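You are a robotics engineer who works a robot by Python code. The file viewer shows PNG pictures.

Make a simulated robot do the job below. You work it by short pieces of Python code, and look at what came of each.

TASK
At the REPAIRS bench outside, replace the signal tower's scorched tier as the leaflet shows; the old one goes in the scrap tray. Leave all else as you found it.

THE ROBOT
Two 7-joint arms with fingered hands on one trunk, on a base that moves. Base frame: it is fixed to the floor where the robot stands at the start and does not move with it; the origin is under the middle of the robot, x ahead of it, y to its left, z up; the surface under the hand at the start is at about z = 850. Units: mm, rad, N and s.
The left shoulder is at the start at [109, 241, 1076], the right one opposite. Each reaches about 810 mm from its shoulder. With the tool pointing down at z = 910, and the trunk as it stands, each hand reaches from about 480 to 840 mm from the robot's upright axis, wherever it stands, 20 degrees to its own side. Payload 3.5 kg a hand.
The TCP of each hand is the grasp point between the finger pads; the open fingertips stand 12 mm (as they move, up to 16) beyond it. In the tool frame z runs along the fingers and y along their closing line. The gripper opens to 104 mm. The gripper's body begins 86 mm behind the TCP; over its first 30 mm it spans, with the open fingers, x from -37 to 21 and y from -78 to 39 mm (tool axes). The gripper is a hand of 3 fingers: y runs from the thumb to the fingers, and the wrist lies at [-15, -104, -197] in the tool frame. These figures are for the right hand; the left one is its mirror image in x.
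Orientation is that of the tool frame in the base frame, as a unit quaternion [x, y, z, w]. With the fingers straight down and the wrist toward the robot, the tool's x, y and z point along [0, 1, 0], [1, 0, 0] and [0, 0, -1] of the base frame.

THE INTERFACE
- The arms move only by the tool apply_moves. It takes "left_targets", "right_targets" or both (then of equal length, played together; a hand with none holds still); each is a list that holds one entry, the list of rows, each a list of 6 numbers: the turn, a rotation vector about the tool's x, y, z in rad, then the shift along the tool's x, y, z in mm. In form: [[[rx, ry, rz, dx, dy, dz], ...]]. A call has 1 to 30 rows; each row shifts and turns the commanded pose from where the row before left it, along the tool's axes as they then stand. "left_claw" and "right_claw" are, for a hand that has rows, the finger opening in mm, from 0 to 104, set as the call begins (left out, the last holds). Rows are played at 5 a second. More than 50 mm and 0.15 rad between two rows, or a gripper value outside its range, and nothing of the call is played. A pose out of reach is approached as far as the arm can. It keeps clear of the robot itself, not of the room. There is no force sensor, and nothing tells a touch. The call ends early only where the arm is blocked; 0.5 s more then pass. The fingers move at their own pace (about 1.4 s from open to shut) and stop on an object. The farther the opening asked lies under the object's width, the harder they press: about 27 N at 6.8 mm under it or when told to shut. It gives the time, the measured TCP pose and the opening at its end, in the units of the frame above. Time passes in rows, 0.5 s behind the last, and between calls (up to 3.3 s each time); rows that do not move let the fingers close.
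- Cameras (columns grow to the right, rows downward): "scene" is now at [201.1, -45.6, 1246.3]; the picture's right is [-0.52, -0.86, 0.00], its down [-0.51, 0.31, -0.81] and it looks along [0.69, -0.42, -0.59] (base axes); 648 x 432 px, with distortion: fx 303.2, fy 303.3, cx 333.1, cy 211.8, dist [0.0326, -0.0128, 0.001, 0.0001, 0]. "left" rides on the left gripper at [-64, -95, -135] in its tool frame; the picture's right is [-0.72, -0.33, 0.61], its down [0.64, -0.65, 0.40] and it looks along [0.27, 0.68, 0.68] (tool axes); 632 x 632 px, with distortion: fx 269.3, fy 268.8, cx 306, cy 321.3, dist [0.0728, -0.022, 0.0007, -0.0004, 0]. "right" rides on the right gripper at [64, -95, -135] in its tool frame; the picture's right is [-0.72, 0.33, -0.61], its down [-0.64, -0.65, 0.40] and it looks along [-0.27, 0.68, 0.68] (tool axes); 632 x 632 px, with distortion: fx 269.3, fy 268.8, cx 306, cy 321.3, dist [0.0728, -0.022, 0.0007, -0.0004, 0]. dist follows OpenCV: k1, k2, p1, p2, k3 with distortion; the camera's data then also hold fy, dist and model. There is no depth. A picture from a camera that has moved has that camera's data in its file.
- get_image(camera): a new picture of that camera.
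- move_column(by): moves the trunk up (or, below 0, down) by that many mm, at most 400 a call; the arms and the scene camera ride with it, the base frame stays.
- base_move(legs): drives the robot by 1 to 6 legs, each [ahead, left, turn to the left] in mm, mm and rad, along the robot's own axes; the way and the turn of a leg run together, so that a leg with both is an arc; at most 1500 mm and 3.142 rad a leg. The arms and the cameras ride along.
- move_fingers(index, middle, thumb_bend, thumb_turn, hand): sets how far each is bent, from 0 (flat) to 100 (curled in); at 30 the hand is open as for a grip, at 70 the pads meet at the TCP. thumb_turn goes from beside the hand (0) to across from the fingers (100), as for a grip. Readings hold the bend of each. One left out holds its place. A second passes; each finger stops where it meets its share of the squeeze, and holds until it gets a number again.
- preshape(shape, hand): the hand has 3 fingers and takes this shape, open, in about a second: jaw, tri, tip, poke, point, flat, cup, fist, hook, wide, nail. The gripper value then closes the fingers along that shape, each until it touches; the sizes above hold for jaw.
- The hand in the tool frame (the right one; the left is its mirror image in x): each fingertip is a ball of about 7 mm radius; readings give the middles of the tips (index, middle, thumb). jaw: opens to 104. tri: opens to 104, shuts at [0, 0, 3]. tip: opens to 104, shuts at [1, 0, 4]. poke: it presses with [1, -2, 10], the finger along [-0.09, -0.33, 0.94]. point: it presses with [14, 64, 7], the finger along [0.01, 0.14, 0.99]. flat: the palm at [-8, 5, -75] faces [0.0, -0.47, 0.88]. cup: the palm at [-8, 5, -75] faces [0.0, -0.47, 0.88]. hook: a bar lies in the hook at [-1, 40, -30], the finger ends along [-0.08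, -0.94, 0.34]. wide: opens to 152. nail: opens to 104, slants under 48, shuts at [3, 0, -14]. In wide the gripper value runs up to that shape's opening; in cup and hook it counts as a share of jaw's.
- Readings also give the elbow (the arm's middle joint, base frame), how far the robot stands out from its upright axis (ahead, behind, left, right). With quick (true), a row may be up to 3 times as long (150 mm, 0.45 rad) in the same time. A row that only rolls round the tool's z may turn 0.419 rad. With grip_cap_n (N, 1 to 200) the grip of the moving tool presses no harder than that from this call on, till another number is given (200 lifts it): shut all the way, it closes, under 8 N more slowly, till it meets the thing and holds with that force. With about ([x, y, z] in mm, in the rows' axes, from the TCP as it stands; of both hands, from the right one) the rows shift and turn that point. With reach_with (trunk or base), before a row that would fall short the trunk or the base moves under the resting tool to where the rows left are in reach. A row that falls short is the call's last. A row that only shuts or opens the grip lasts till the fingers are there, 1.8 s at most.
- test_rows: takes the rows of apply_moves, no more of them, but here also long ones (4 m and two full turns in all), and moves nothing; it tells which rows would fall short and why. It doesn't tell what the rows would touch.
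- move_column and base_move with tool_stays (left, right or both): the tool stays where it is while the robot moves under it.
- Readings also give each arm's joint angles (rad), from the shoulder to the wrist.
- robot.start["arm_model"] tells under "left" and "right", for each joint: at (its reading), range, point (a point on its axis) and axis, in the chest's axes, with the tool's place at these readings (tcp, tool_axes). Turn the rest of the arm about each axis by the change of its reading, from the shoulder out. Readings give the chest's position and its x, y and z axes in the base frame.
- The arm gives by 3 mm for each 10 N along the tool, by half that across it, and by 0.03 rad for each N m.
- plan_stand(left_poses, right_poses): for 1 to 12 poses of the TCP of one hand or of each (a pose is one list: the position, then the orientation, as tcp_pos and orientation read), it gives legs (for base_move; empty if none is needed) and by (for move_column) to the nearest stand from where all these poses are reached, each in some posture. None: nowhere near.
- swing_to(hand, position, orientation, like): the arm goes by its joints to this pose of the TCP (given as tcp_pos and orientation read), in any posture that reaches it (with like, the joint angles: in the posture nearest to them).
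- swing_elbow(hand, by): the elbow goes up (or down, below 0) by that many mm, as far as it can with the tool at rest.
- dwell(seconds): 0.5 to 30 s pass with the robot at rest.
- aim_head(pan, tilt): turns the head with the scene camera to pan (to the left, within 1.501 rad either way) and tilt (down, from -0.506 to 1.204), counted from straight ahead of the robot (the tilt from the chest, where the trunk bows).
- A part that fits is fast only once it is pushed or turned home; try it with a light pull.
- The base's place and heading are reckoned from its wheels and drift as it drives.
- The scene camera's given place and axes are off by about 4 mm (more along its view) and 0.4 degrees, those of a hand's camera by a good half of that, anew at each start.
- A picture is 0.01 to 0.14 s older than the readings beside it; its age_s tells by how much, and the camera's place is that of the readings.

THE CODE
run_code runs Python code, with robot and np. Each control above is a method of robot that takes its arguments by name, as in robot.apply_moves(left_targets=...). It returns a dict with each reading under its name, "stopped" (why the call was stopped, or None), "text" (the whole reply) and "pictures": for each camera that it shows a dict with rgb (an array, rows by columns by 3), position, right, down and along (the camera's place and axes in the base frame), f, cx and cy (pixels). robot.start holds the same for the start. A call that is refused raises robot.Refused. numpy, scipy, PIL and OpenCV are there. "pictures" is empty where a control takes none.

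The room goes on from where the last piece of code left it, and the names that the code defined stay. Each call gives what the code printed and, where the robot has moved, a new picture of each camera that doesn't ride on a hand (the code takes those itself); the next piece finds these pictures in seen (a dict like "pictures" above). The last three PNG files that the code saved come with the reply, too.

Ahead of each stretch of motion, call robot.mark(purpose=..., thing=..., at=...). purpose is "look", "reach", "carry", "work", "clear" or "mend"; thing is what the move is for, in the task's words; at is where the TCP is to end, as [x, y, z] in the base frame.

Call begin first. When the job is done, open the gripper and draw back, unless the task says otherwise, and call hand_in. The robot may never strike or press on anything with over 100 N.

Request:
begin()

```text
The code runs in /workdir/runs/start0.
time_s: 0.0
left_tcp_pos: [564.3, 57.0, 1308.2]
left_orientation: [0.707, 0.707, 0.0, 0.0]
left_width: 103.5
left_shape: jaw
left_bend: [30.0, 30.0, 30.0, 97.0]
left_fingertips: [[-5.6, 57.7, 3.2], [11.2, 59.1, 4.0], [-0.2, -59.5, 2.1]]
left_joint angles: [2.562, -0.185, -0.679, 0.375, 0.756, -1.946, 0.442]
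left_elbow: [308.9, 167.7, 1287.0]
right_tcp_pos: [418.0, -383.7, 1311.1]
right_orientation: [0.707, 0.707, 0.0, 0.0]
right_width: 103.8
right_shape: jaw
right_bend: [30.0, 30.0, 30.0, 97.0]
right_fingertips: [[5.4, 58.6, 3.3], [-11.4, 58.3, 2.9], [0.4, -58.6, 1.9]]
right_joint angles: [0.284, 2.379, 0.689, 1.248, 2.203, -1.679, 0.22]
right_elbow: [124.0, -435.5, 1304.8]
trunk travel left (down, up): [-175.0, 579.0]
robot x, y, heading: [-6.0, -1.0, -0.0]
stands out: [641.0, 240.0, 302.0, 510.0]
chest position: [88.7, -0.2, 1080.7]
chest axes: [[0.9685, 0.0, -0.2489], [0.0, 1.0, 0.0], [0.2489, 0.0, 0.9685]]
head pan, tilt: [-0.543, 0.634]
at 0 s; pictures: scene
```

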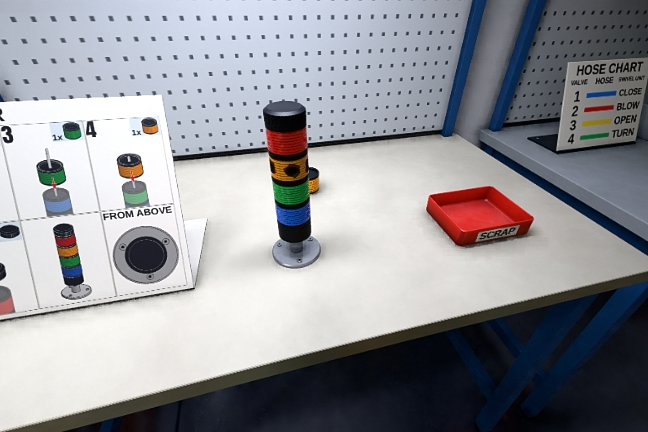

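```python
import numpy as np, cv2, json
from PIL import Image
print(robot.start.keys())
for k,v in robot.start.items():
    if k not in('pictures','text'): print(k, v)
def save(p,name,scale=1,box=None):
    im=Image.fromarray(p['rgb'])
    if box: im=im.crop(box)
    if scale!=1: im=im.resize((int(im.width*scale),int(im.height*scale)),Image.LANCZOS)
    im.save(name)
S0=robot.start['pictures']['scene']
print({k:v for k,v in S0.items() if k!='rgb'})
L0=robot.get_image(camera='left'); R0=robot.get_image(camera='right')
print(L0['text'])
save(L0['pictures']['left'],'l.png',1.5);save(R0['pictures']['right'],'r.png',1.5); save(S0,'s.png',2)
```

```text
dict_keys(['stopped', 'text', 'time_s', 'left_tcp_pos', 'left_orientation', 'left_width', 'left_shape', 'left_bend', 'left_fingertips', 'left_joint angles', 'left_elbow', 'right_tcp_pos', 'right_orientation', 'right_width', 'right_shape', 'right_bend', 'right_fingertips', 'right_joint angles', 'right_elbow', 'trunk travel left (down, up)', 'robot x, y, heading', 'stands out', 'chest position', 'chest axes', 'head pan, tilt', 'pictures', 'arm_model'])
stopped None
time_s 0.0
left_tcp_pos [564.3, 57.0, 1308.2]
left_orientation [0.707, 0.707, 0.0, 0.0]
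left_width 103.5
left_shape jaw
left_bend [30.0, 30.0, 30.0, 97.0]
left_fingertips [[-5.6, 57.7, 3.2], [11.2, 59.1, 4.0], [-0.2, -59.5, 2.1]]
left_joint angles [2.562, -0.185, -0.679, 0.375, 0.756, -1.946, 0.442]
left_elbow [308.9, 167.7, 1287.0]
right_tcp_pos [418.0, -383.7, 1311.1]
right_orientation [0.707, 0.707, 0.0, 0.0]
right_width 103.8
right_shape jaw
right_bend [30.0, 30.0, 30.0, 97.0]
right_fingertips [[5.4, 58.6, 3.3], [-11.4, 58.3, 2.9], [0.4, -58.6, 1.9]]
right_joint angles [0.284, 2.379, 0.689, 1.248, 2.203, -1.679, 0.22]
right_elbow [124.0, -435.5, 1304.8]
trunk travel left (down, up) [-175.0, 579.0]
robot x, y, heading [-6.0, -1.0, -0.0]
stands out [641.0, 240.0, 302.0, 510.0]
chest position [88.7, -0.2, 1080.7]
chest axes [[0.9685, 0.0, -0.2489], [0.0, 1.0, 0.0], [0.2489, 0.0, 0.9685]]
head pan, tilt [-0.543, 0.634]
arm_model {'left': {'at': [2.56197, -0.18535, -0.67823, 0.37559, 0.75503, -1.94622, 0.44104], 'range': [[-1.15192, 2.96706], [-0.40143, 2.56563], [-2.56563, 2.56563], [0.03491, 2.51327], [-2.86234, 2.86234], [-2.00713, 2.00713], [-3.00197, 3.00197]], 'point': [[20.0, 173.5, 0.0], [20.0, 240.5, 0.0], [68.7, 223.8, 74.4], [161.8, 167.2, 257.5], [207.8, 146.3, 336.3], [253.0, 71.0, 504.0], [296.0, 71.1, 469.7]], 'axis': [[0.0, -1.0, 0.0], [-0.8367, 0.0, 0.5477], [-0.5383, 0.1843, -0.8224], [0.4463, -0.7654, -0.4637], [-0.2385, 0.3977, -0.886], [-0.2661, -0.9041, -0.3342], [-0.7815, -0.0006, 0.6239]], 'slides': [False, False, False, False, False, False, False], 'tcp': [403.2, 56.1, 338.9], 'tool_axes': [[-0.0003, 1.0, 0.0007], [0.9686, 0.0001, 0.2487], [0.2487, 0.0007, -0.9686]]}, 'right': {'at': [0.28397, 2.37836, 0.6901, 1.24774, 2.20243, -1.67901, 0.21974], 'range': [[-1.15192, 2.96706], [-0.40143, 2.56563], [-2.56563, 2.56563], [0.03491, 2.51327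], [-2.86234, 2.86234], [-2.00713, 2.00713], [-3.00197, 3.00197]], 'point': [[20.0, -173.5, 0.0], [20.0, -240.5, 0.0], [1.7, -303.1, 62.8], [-23.3, -435.8, 227.6], [11.9, -439.5, 314.2], [110.5, -398.5, 470.5], [153.5, -398.5, 436.2]], 'axis': [[0.0, -1.0, 0.0], [-0.9599, 0.0, -0.2802], [-0.2025, -0.6913, 0.6937], [-0.7605, 0.5572, 0.3333], [0.5207, 0.2168, 0.8257], [0.136, -0.9759, 0.1705], [0.7817, 0.0, -0.6237]], 'slides': [False, False, False, False, False, False, False], 'tcp': [260.7, -383.4, 305.5], 'tool_axes': [[-0.0001, 1.0, -0.0001], [0.9685, 0.0001, 0.2489], [0.2489, -0.0001, -0.9685]]}}
{'position': array([ 201.1,  -45.6, 1246.3]), 'right': array([-0.5165, -0.8563,  0.    ]), 'down': array([-0.5069,  0.3058, -0.8059]), 'along': array([ 0.6901, -0.4162, -0.592 ]), 'f': 303.2, 'cx': 333.1, 'cy': 211.8, 'fy': 303.3, 'dist': array([ 0.0326, -0.0128,  0.001 ,  0.0001,  0.    ]), 'model': 'radial', 'age_s': 0.019}
taken
at 0 s; pictures: l.png, r.png, s.png
```

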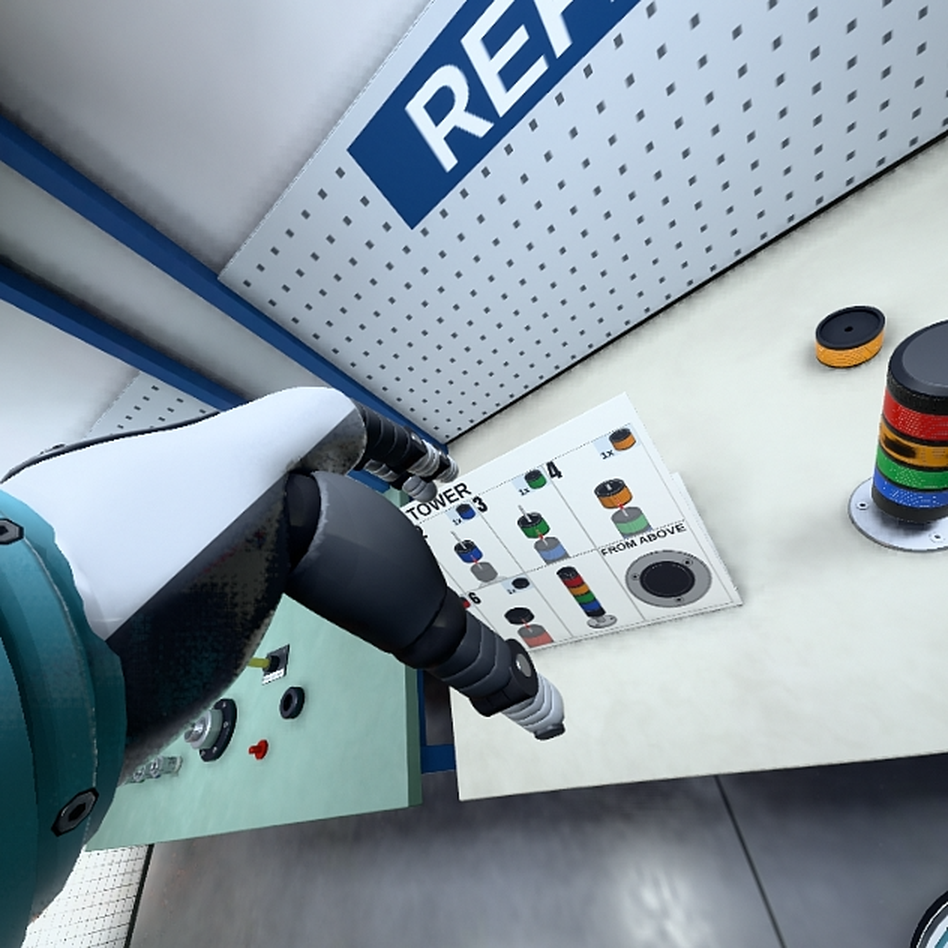

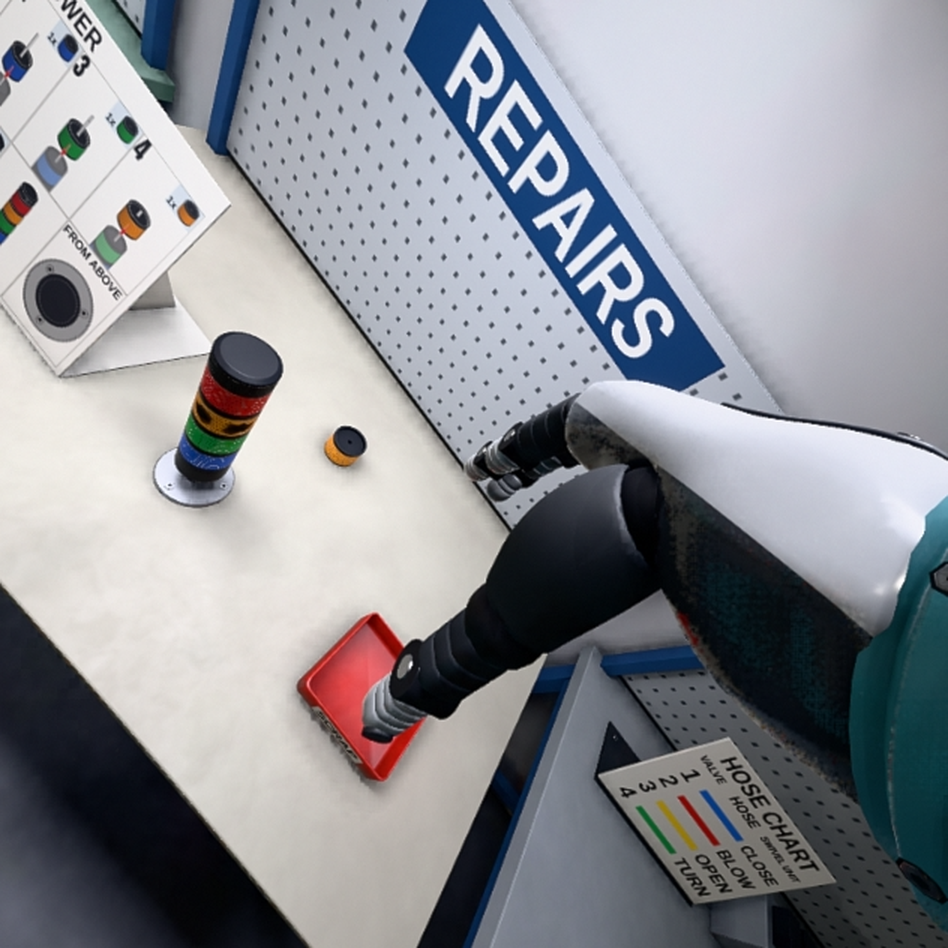

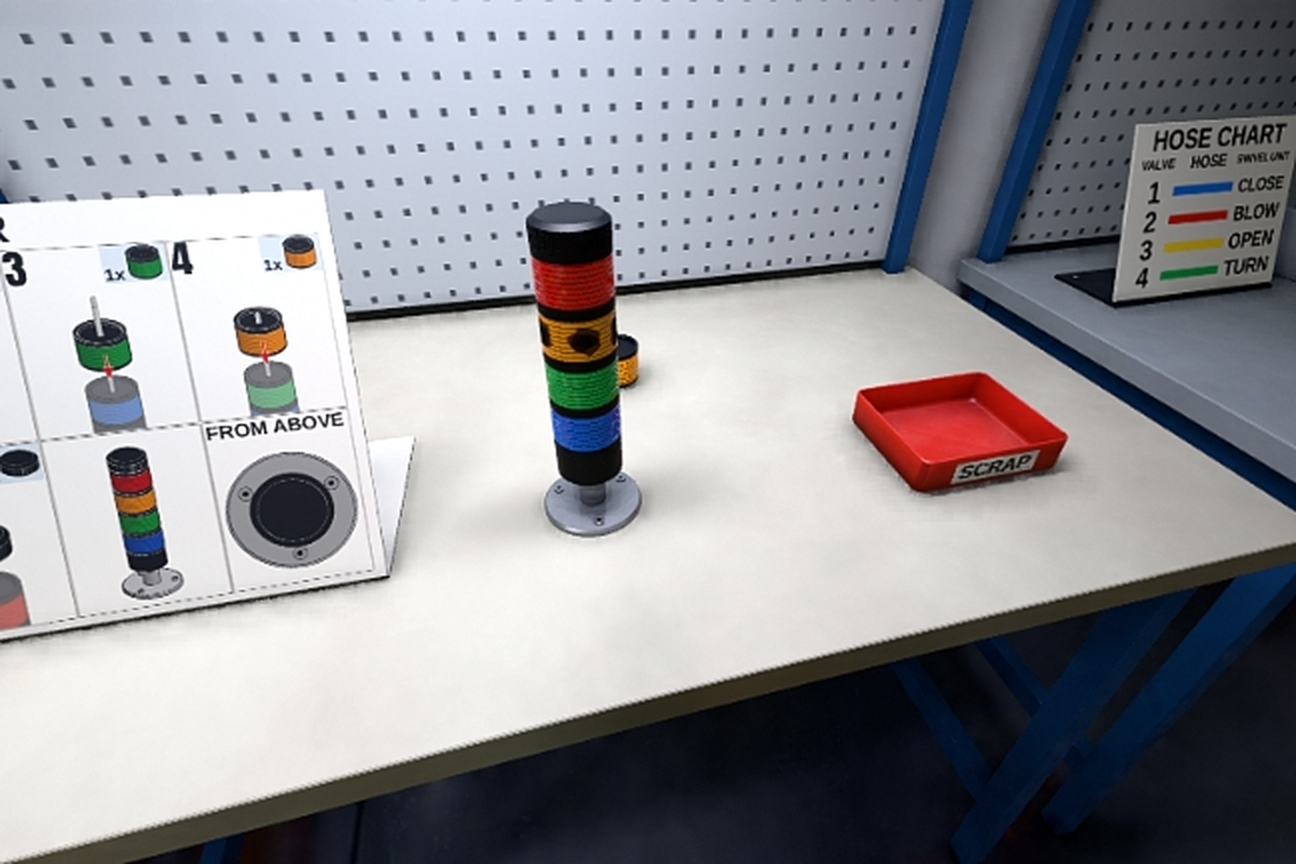

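```python
robot.mark(purpose="look",thing="leaflet",at=[564.3,57.0,1308.2])
r=robot.aim_head(pan=0.15,tilt=0.45)
S1=robot.get_image(camera='scene')['pictures']['scene']
print({k:v for k,v in S1.items() if k!='rgb'})
save(S1,'s.png',2)
```

```text
{'position': array([ 217.5,   13.8, 1263. ]), 'right': array([ 0.148, -0.989,  0.   ]), 'down': array([-0.4298, -0.0643, -0.9006]), 'along': array([ 0.8907,  0.1333, -0.4346]), 'f': 303.2, 'cx': 333.1, 'cy': 211.8, 'fy': 303.3, 'dist': array([ 0.0326, -0.0128,  0.001 ,  0.0001,  0.    ]), 'model': 'radial', 'age_s': 0.041}
at 1 s; pictures: scene, s.png
```

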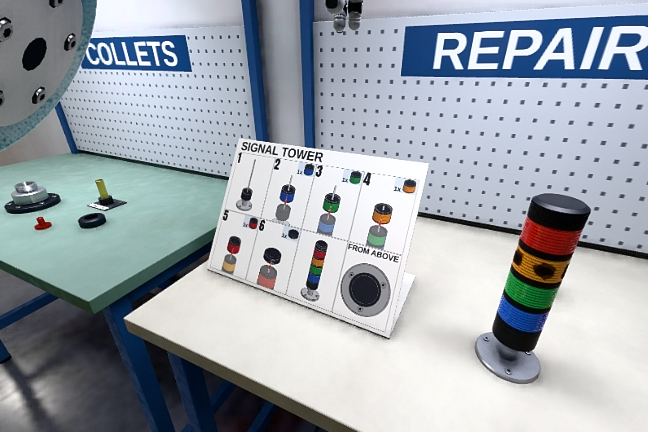

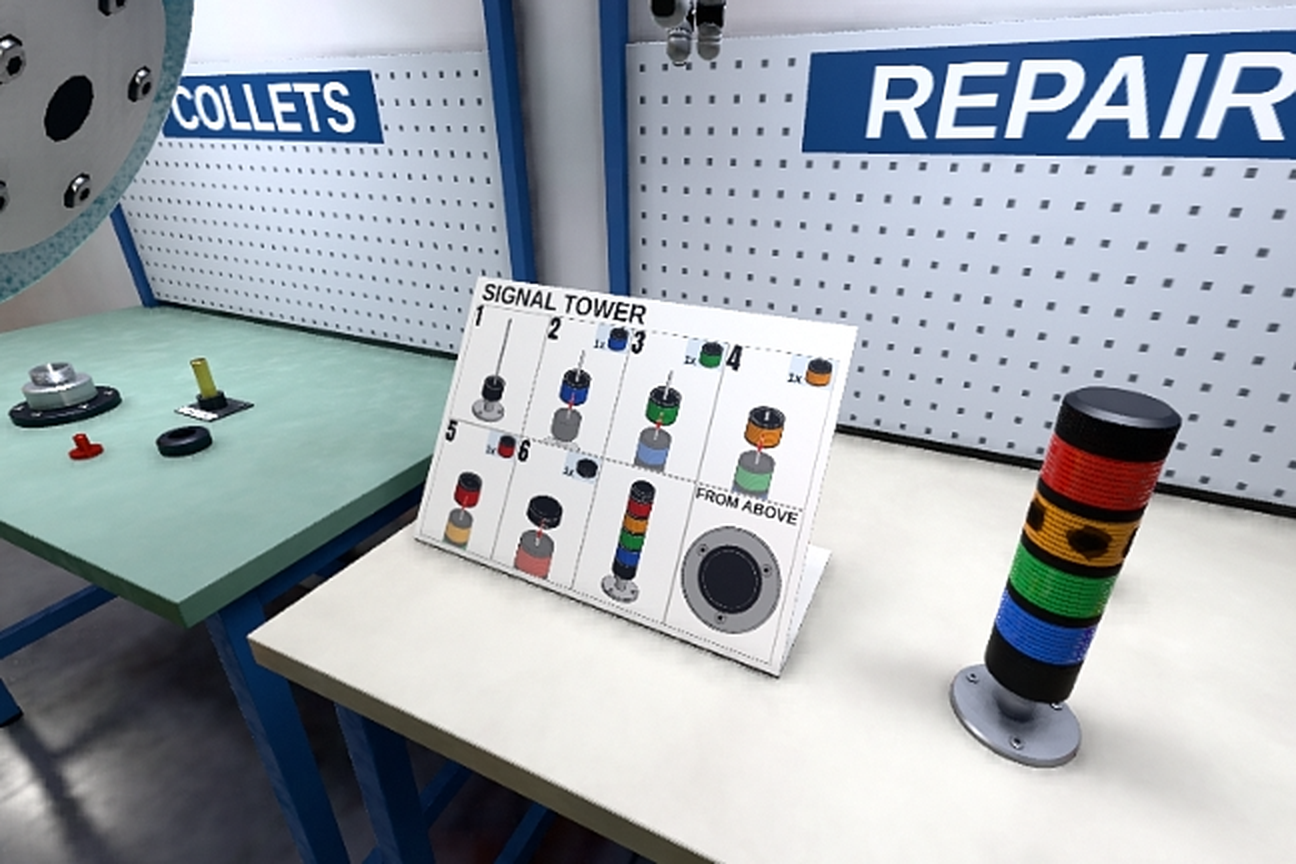

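```python
save(S1,'a.png',5.5,(195,125,440,345))
save(S0,'b.png',5,(0,85,220,325))
save(S0,'c.png',6,(240,90,350,280))
```

```text
at 1 s; pictures: a.png, b.png, c.png
```

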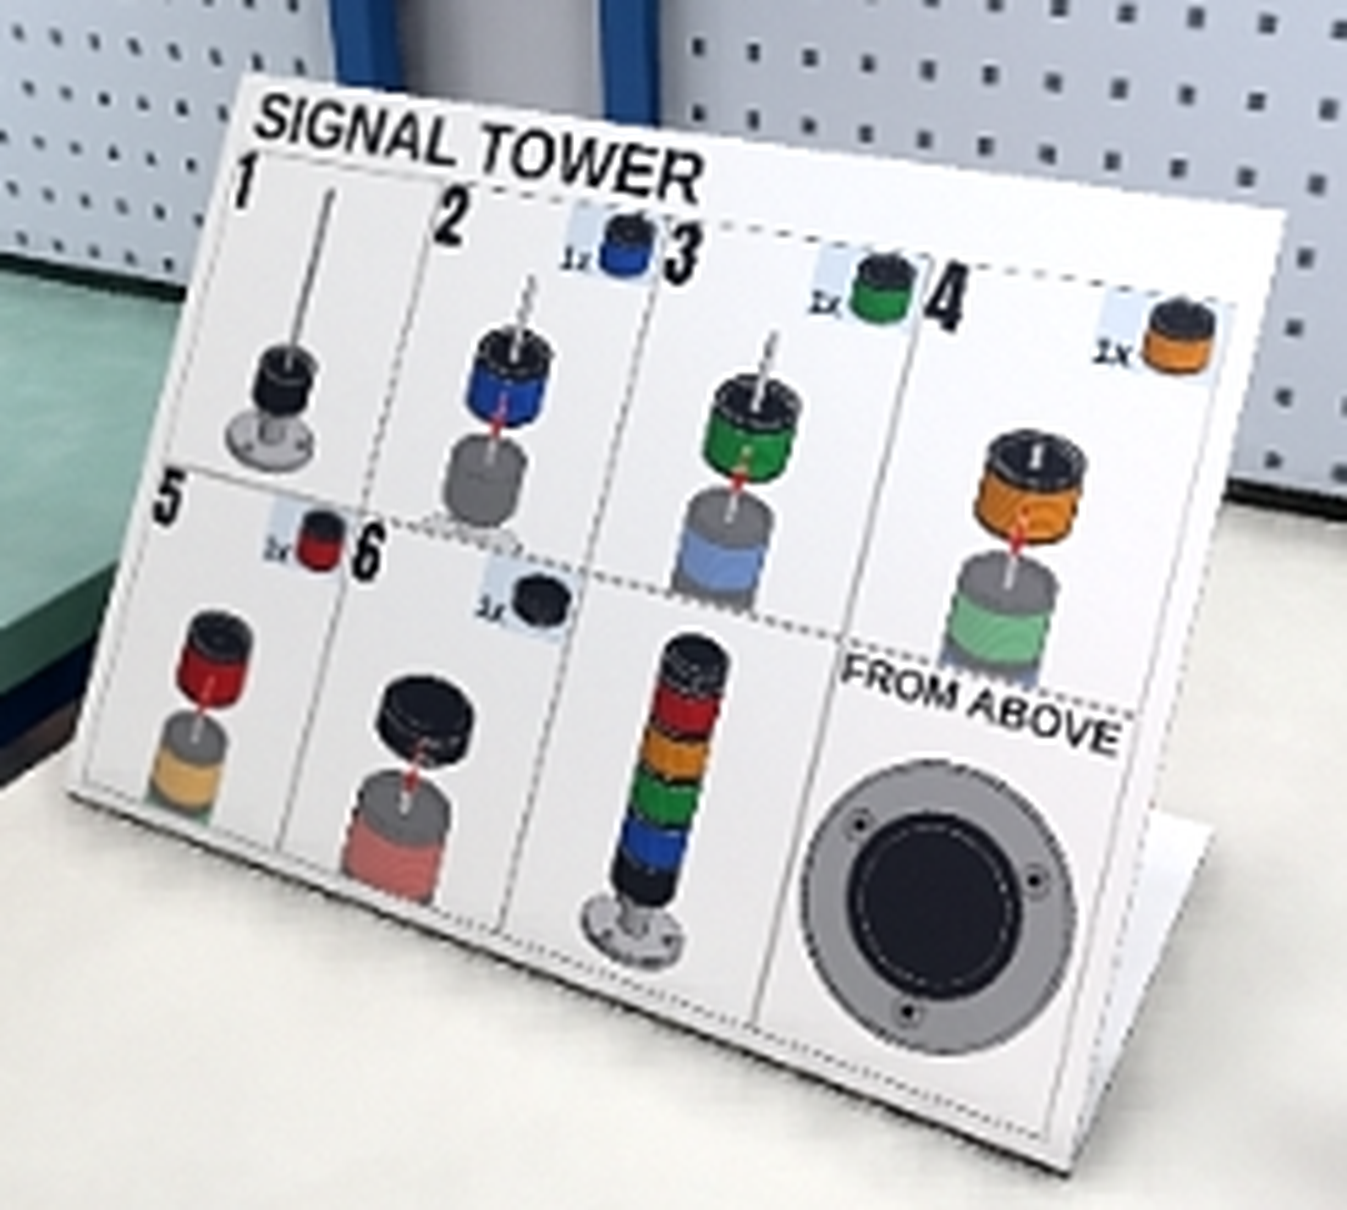

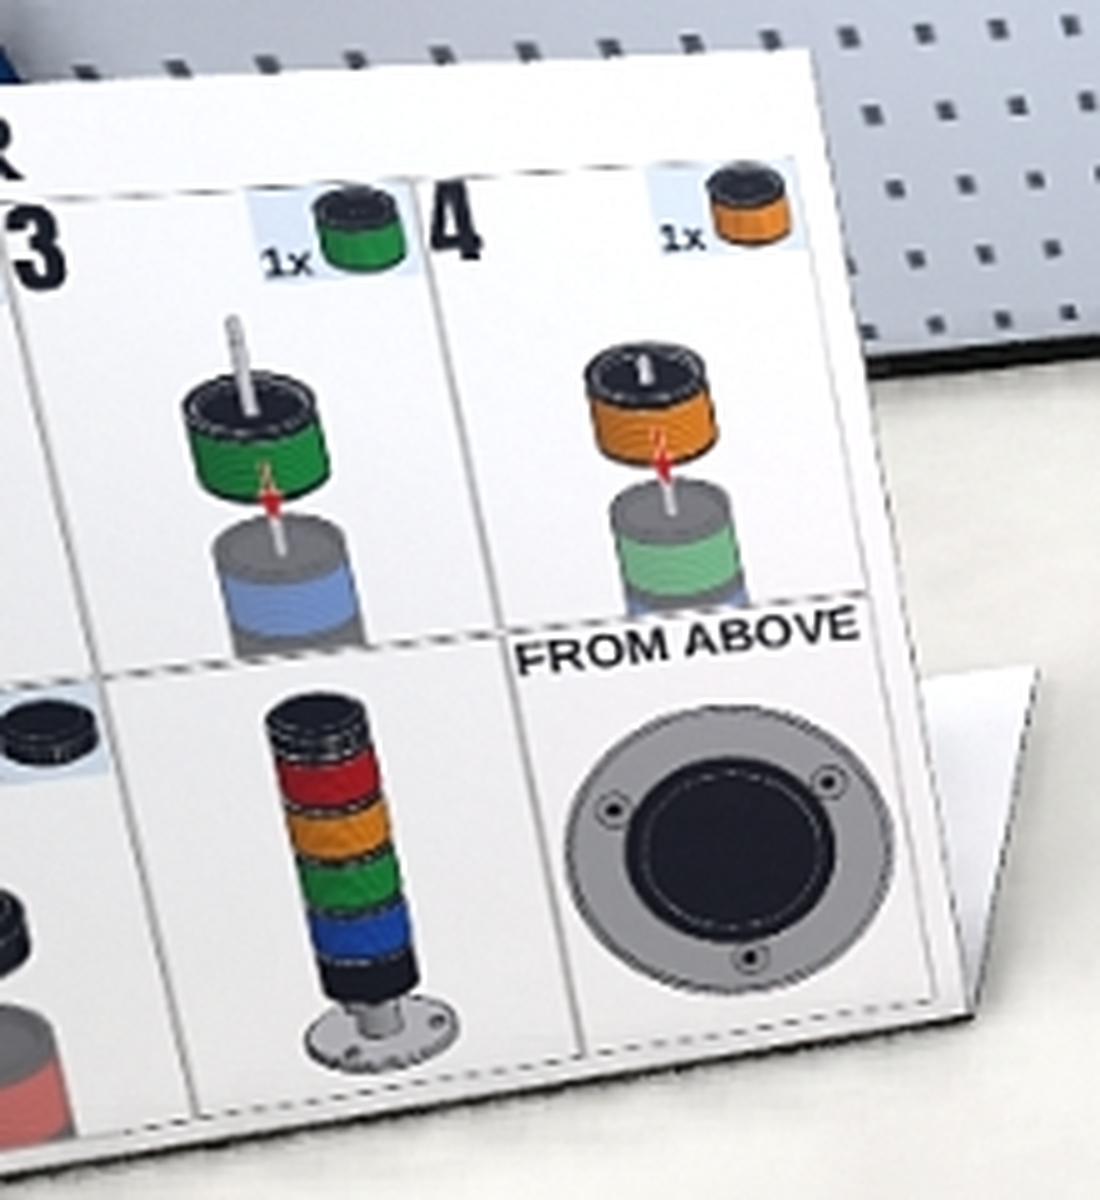

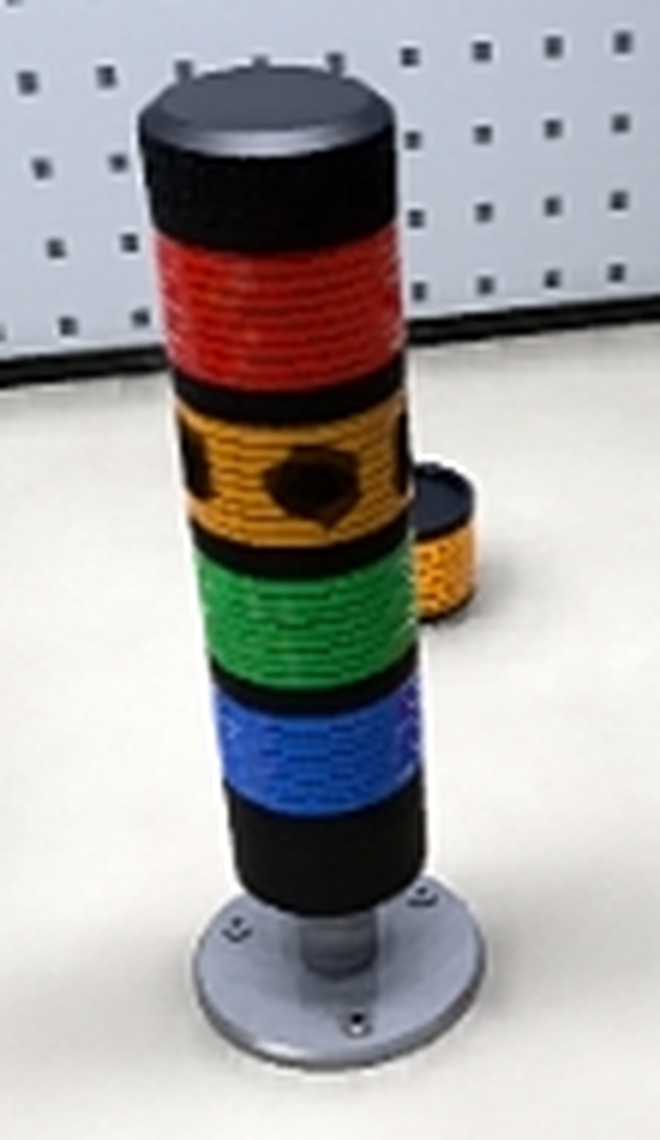

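```python
from scipy.spatial.transform import Rotation as Rot
from scipy.optimize import least_squares
from PIL import ImageDraw
def Kof(p): return np.array([[p['f'],0,p['cx']],[0,p.get('fy',p['f']),p['cy']],[0,0,1.]])
def Rof(p): return np.array([p['right'],p['down'],p['along']],float)
def ray(p,u,v):
    xy=cv2.undistortPointsIter(np.array([[[u,v]]],float),Kof(p),np.array(p['dist'],float),None,None,(cv2.TERM_CRITERIA_COUNT|cv2.TERM_CRITERIA_EPS,100,1e-10))[0,0]
    d=Rof(p).T@np.array([xy[0],xy[1],1]); return np.array(p['position'],float),d/np.linalg.norm(d)
def proj(p,X):
    X=np.atleast_2d(X).astype(float)
    c=(X-p['position'])@Rof(p).T
    x=c[:,0]/c[:,2];y=c[:,1]/c[:,2];k1,k2,p1,p2,k3=p['dist'];r2=x*x+y*y
    f=1+k1*r2+k2*r2**2+k3*r2**3
    xd=x*f+2*p1*x*y+p2*(r2+2*x*x);yd=y*f+p1*(r2+2*y*y)+2*p2*x*y
    return np.c_[p['f']*xd+p['cx'],p.get('fy',p['f'])*yd+p['cy']]
def onz(p,u,v,z):
    o,d=ray(p,u,v); return o+d*(z-o[2])/d[2]
def tri(obs):
    A=np.zeros((3,3));b=np.zeros(3);rs=[ray(*o) for o in obs]
    for o,d in rs:
        M=np.eye(3)-np.outer(d,d);A+=M;b+=M@o
    X=np.linalg.solve(A,b)
    return X.round(1),[round(float(np.linalg.norm(np.cross(X-o,d))),1) for o,d in rs]
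Lp=L0['pictures']['left'];Rp=R0['pictures']['right']
def zoom(p,box,s,name,polys=(),grid=10):
    im=Image.fromarray(p['rgb']).crop(box).resize((int((box[2]-box[0])*s),int((box[3]-box[1])*s)),Image.BICUBIC)
    d=ImageDraw.Draw(im)
    T=lambda u,v:((u+.5-box[0])*s,(v+.5-box[1])*s)
    if grid:
        for u in range(-(-box[0]//grid)*grid,box[2],grid):
            x,_=T(u,0); d.line([(x,0),(x,6)],fill=(255,0,255)); d.text((x-8,7),str(u),fill=(255,0,255))
        for v in range(-(-box[1]//grid)*grid,box[3],grid):
            _,y=T(0,v); d.line([(0,y),(6,y)],fill=(255,0,255)); d.text((8,y-5),str(v),fill=(255,0,255))
    for P in polys:
        uv=proj(p,P)
        if len(uv)==1:
            x,y=T(*uv[0]); d.line([(x-5,y),(x+5,y)],fill=(0,255,255)); d.line([(x,y-5),(x,y+5)],fill=(0,255,255))
        else: d.line([T(*q) for q in uv],fill=(0,255,255),width=1)
    if name: im.save(name)
    return im
def circ(x,y,z,r,n=72):
    a=np.linspace(0,2*np.pi,n+1); return np.c_[x+r*np.cos(a),y+r*np.sin(a),np.full(n+1,z)]
zoom(Rp,(90,210,260,350),7,'a.png'); zoom(Lp,(530,190,632,380),6,'b.png'); zoom(S1,(465,185,600,392),5.5,'c.png')
```

```text
at 1 s; pictures: a.png, b.png, c.png
```

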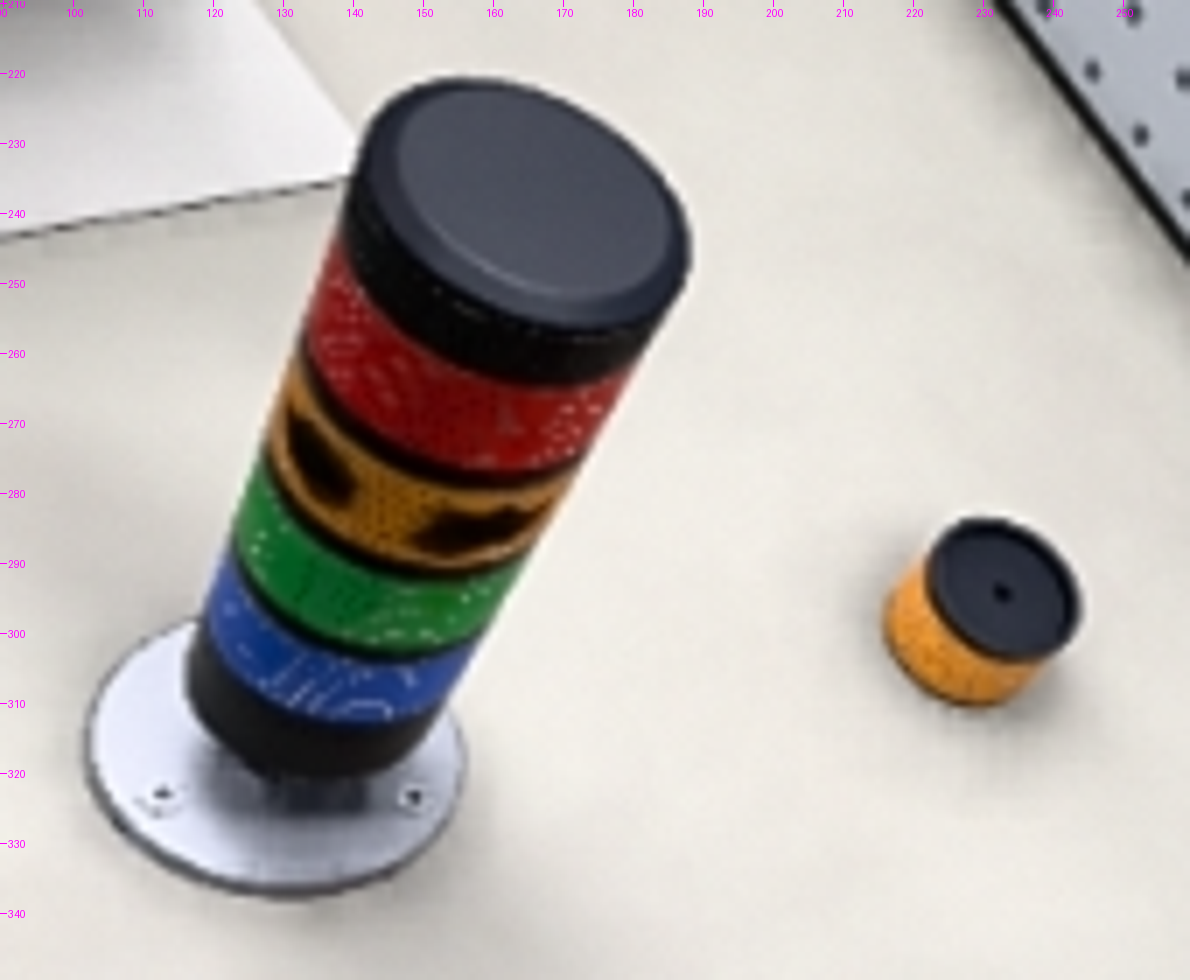

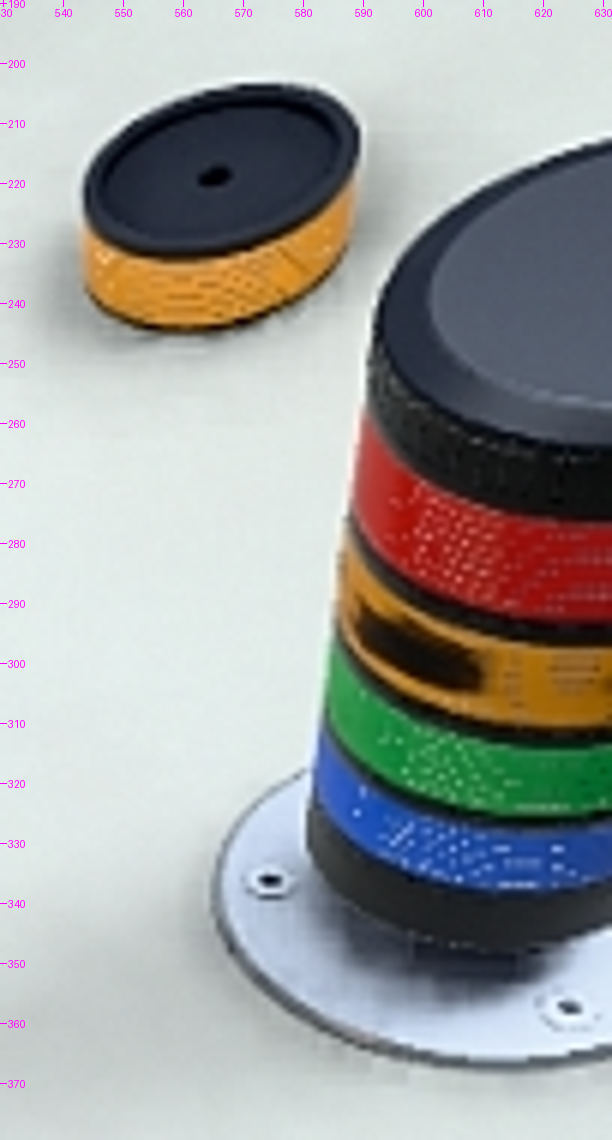

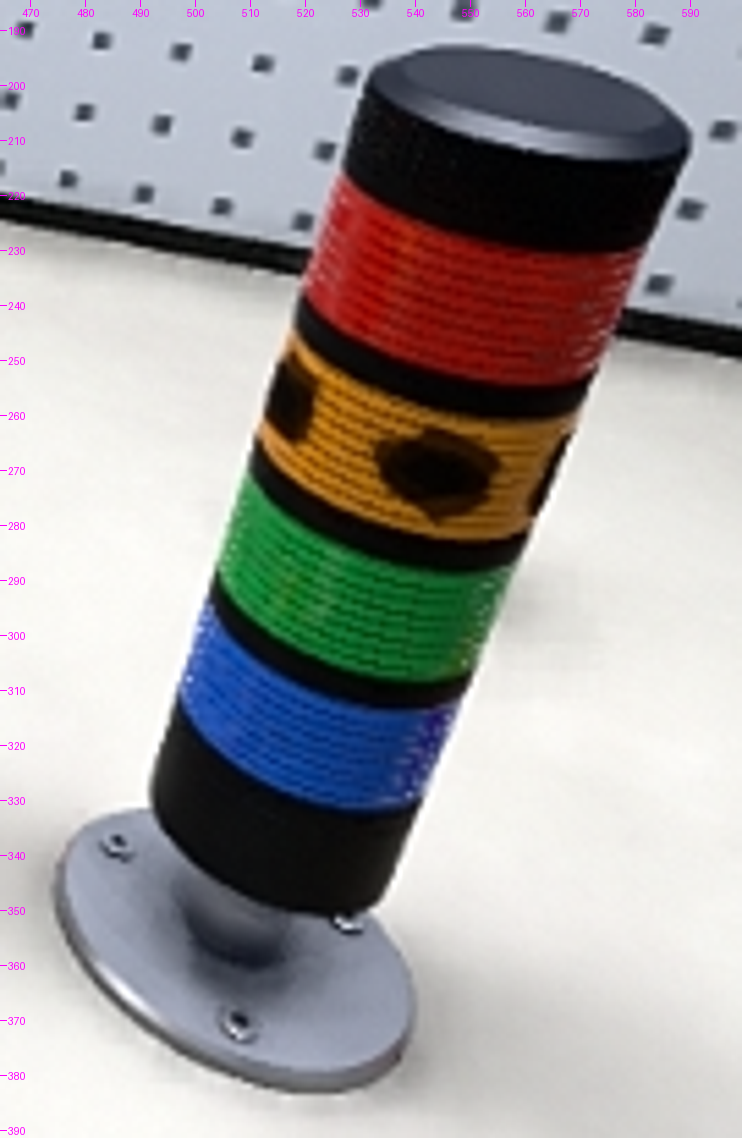

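```python
def z2(box,s,x,y): return (box[0]+x/s-.5,box[1]+y/s-.5)
bR=(90,210);bL=(530,190);b1=(465,185);b0=(240,90)
print('newtier hole',tri([(Rp,*z2(bR,7,1002,593)),(Lp,*z2(bL,6,214,177))]))
print('screw near',tri([(Rp,*z2(bR,7,163,793)),(Lp,*z2(bL,6,570,1007)),(S1,*z2(b1,5.5,239,1020)),(S0,*z2(b0,6,357,1019))]))
print('screw left',tri([(Lp,*z2(bL,6,269,880)),(S1,*z2(b1,5.5,118,842)),(S0,*z2(b0,6,237,924))]))
print('screw right',tri([(Rp,*z2(bR,7,414,797)),(S0,*z2(b0,6,423,891))]))
print('top',tri([(Rp,*z2(bR,7,533,192)),(S1,*z2(b1,5.5,530,90)),(S0,*z2(b0,6,268,100))]))
```

```text
newtier hole (array([ 788.5, -326.2,  882.2]), [0.3, 0.3])
screw near (array([ 568.1, -196.9,  850.6]), [1.0, 1.2, 3.4, 2.0])
screw left (array([ 626.8, -183.4,  849.3]), [0.6, 3.1, 2.7])
screw right (array([ 608.6, -239.2,  852.3]), [0.7, 0.7])
top (array([ 597.4, -207.3, 1114.9]), [1.2, 2.5, 1.3])
at 1 s; pictures: none, as the robot has not moved
```

```python
def unwrap(p,cx,cy,r,z0=840,z1=1125,s=3):
    # sample the picture on the cylinder facing the camera
    a0=np.arctan2(p['position'][1]-cy,p['position'][0]-cx)
    A=a0+np.linspace(-1.4,1.4,200);Z=np.arange(z1,z0,-1/s)
    AA,ZZ=np.meshgrid(A,Z)
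    uv=proj(p,np.c_[cx+r*np.cos(AA.ravel()),cy+r*np.sin(AA.ravel()),ZZ.ravel()]).astype(np.float32)
    im=cv2.remap(p['rgb'],uv[:,0].reshape(AA.shape),uv[:,1].reshape(AA.shape),cv2.INTER_CUBIC)
    im=Image.fromarray(im);d=ImageDraw.Draw(im)
    for z in range(z0,z1,10): d.line([(0,(z1-z)*s),(8,(z1-z)*s)],fill=(255,0,255)); d.text((10,(z1-z)*s-5),str(z),fill=(255,0,255))
    return im
def hcat(ims,name):
    W=sum(i.width for i in ims);H=max(i.height for i in ims);o=Image.new('RGB',(W,H));x=0
    for i in ims:o.paste(i,(x,0));x+=i.width
    o.save(name)
def edge_pts(p,cx,cy,r,zs,w=6):
    # silhouette edges; returns tangent rays offsets
    out=[]
    o=p['position'];d=np.array([cx-o[0],cy-o[1]]);D=np.linalg.norm(d);d/=D;n=np.array([-d[1],d[0]])
    for sg in(1,-1):
        for z in zs:
            t=np.linspace(r-w,r+w,61)
            P=np.c_[cx+sg*n[0]*t,cy+sg*n[1]*t,np.full_like(t,z)]
            uv=proj(p,P).astype(np.float32)
            if uv[:,0].max()>p['rgb'].shape[1]-2: continue
            c=cv2.remap(p['rgb'].astype(np.float32),uv[:,0][None],uv[:,1][None],cv2.INTER_LINEAR)[0]
            g=c.min(1); 
            if g[-5:].mean()-g[:5].mean()<60: continue
            h=(g[-5:].mean()+g[:5].mean())/2
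            i=np.where(g<h)[0].max()
            if i>=60: continue
            tt=t[i]+(t[1]-t[0])*(h-g[i])/(g[i+1]-g[i])
            out.append((sg,z,tt))
    return np.array(out),n,D
for nm,p in(('S0',S0),('S1',S1),('R',Rp),('L',Lp)):
    e,n,D=edge_pts(p,600,-207,32,np.arange(920,1105,6),w=9)
    for sg in(1,-1):
        q=e[e[:,0]==sg]
        if len(q): print(nm,sg,n.round(2),round(D),np.median(q[:,2]).round(1),q[:,2].round(1))
hcat([unwrap(p,599,-207,32) for p in(S0,S1,Rp,Lp)],'a.png')
```

```text
S0 1 [0.38 0.93] 430 30.3 [31.6 30.8 30.8 31.  30.6 30.2 30.3 30.7 30.3 30.3 29.6 30.5 30.2 29.8
 30.5 30.1 30.1 30.4 30.5 30.4 28.8 29.6 27.6 37.2 29.2 28.9 36.8 29.3
 29.4 29.8]
S0 -1 [0.38 0.93] 430 28.1 [27.3 26.7 27.1 27.3 27.2 27.2 27.4 28.  34.  39.5 28.7 28.3 28.5 27.8
 28.2 29.  28.3 28.1 27.7 28.  28.4 28.7 29.1]
S1 1 [0.5  0.87] 442 26.3 [26.8 26.5 26.4 26.3 26.7 26.4 26.4 26.6 26.3 26.2 26.3 26.3 26.2 26.2
 26.7 25.9 26.4 26.5 26.6 26.  25.7 26.1 25.8 25.3 26.1 25.1 31.4 26.2
 26.3]
S1 -1 [0.5  0.87] 442 32.1 [31.3 31.4 31.7 31.6 31.3 31.4 32.  32.  31.3 31.6 31.6 31.8 31.4 32.1
 32.2 32.3 32.7 32.5 32.6 32.4 32.  32.1 32.1 32.1 32.1 37.9 32.  32.5
 38.1 32.6]
R 1 [-0.38  0.93] 298 28.9 [29.2 29.  28.9 28.6 28.8 29.2 29.5 28.9 28.9 29.2 28.7 28.9 29.2 28.6
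 28.6 28.8 29.  28.7 28.8 28.8 29.  28.8 28.7 28.7 28.8 28.5 28.3 28.9
 33.9 29.7 29.1]
R -1 [-0.38  0.93] 298 28.8 [28.5 28.5 28.3 28.3 28.6 28.7 28.6 28.4 28.6 28.7 28.4 28.8 28.8 28.5
 28.5 29.1 29.1 29.  28.8 29.1 29.1 28.9 28.8 29.1 29.  28.7 28.8 29.
 29.1 29.5 29.5]
L 1 [0.84 0.54] 238 30.3 [30.4 30.3 30.4 30.3 30.2 30.3 30.4 30.3 30.1 30.5 29.9 30.  30.1 30.2
 30.2 30.4 30.6 30.3 29.9 30.3 30.  30.  30.2 30.1 30.1 30.  29.9 30.3
 30.6 30.4 30.6]
at 1 s; pictures: a.png
```

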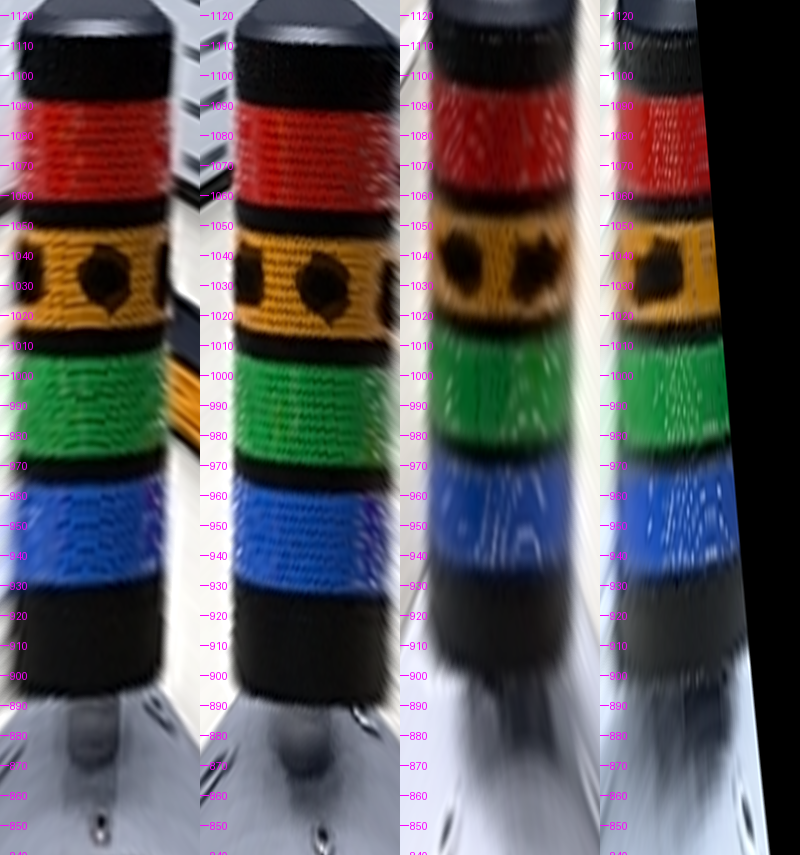

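```python
hcat([unwrap(p,601.5,-206.5,29,z0=880,z1=1130,s=4) for p in(S0,S1,Rp,Lp)],'a.png')
P=[circ(788.5,-326.2,887,29),circ(788.5,-326.2,845,29)]
P2=[circ(601.5,-206.5,850,48),circ(601.5,-206.5,844,48),circ(601.5,-206.5,1116,24),circ(601.5,-206.5,1112,29.5)]
hcat([zoom(Rp,(205,275,255,320),10,None,P),zoom(Lp,(535,195,600,255),8,None,P),zoom(S0,(295,155,335,205),10,None,P)],'b.png')
hcat([zoom(Rp,(95,210,200,345),6,None,P2),zoom(S0,(250,90,335,275),5,None,P2),zoom(S0,(420,175,545,255),4,None)],'c.png')
```

```text
at 1 s; pictures: a.png, b.png, c.png
```

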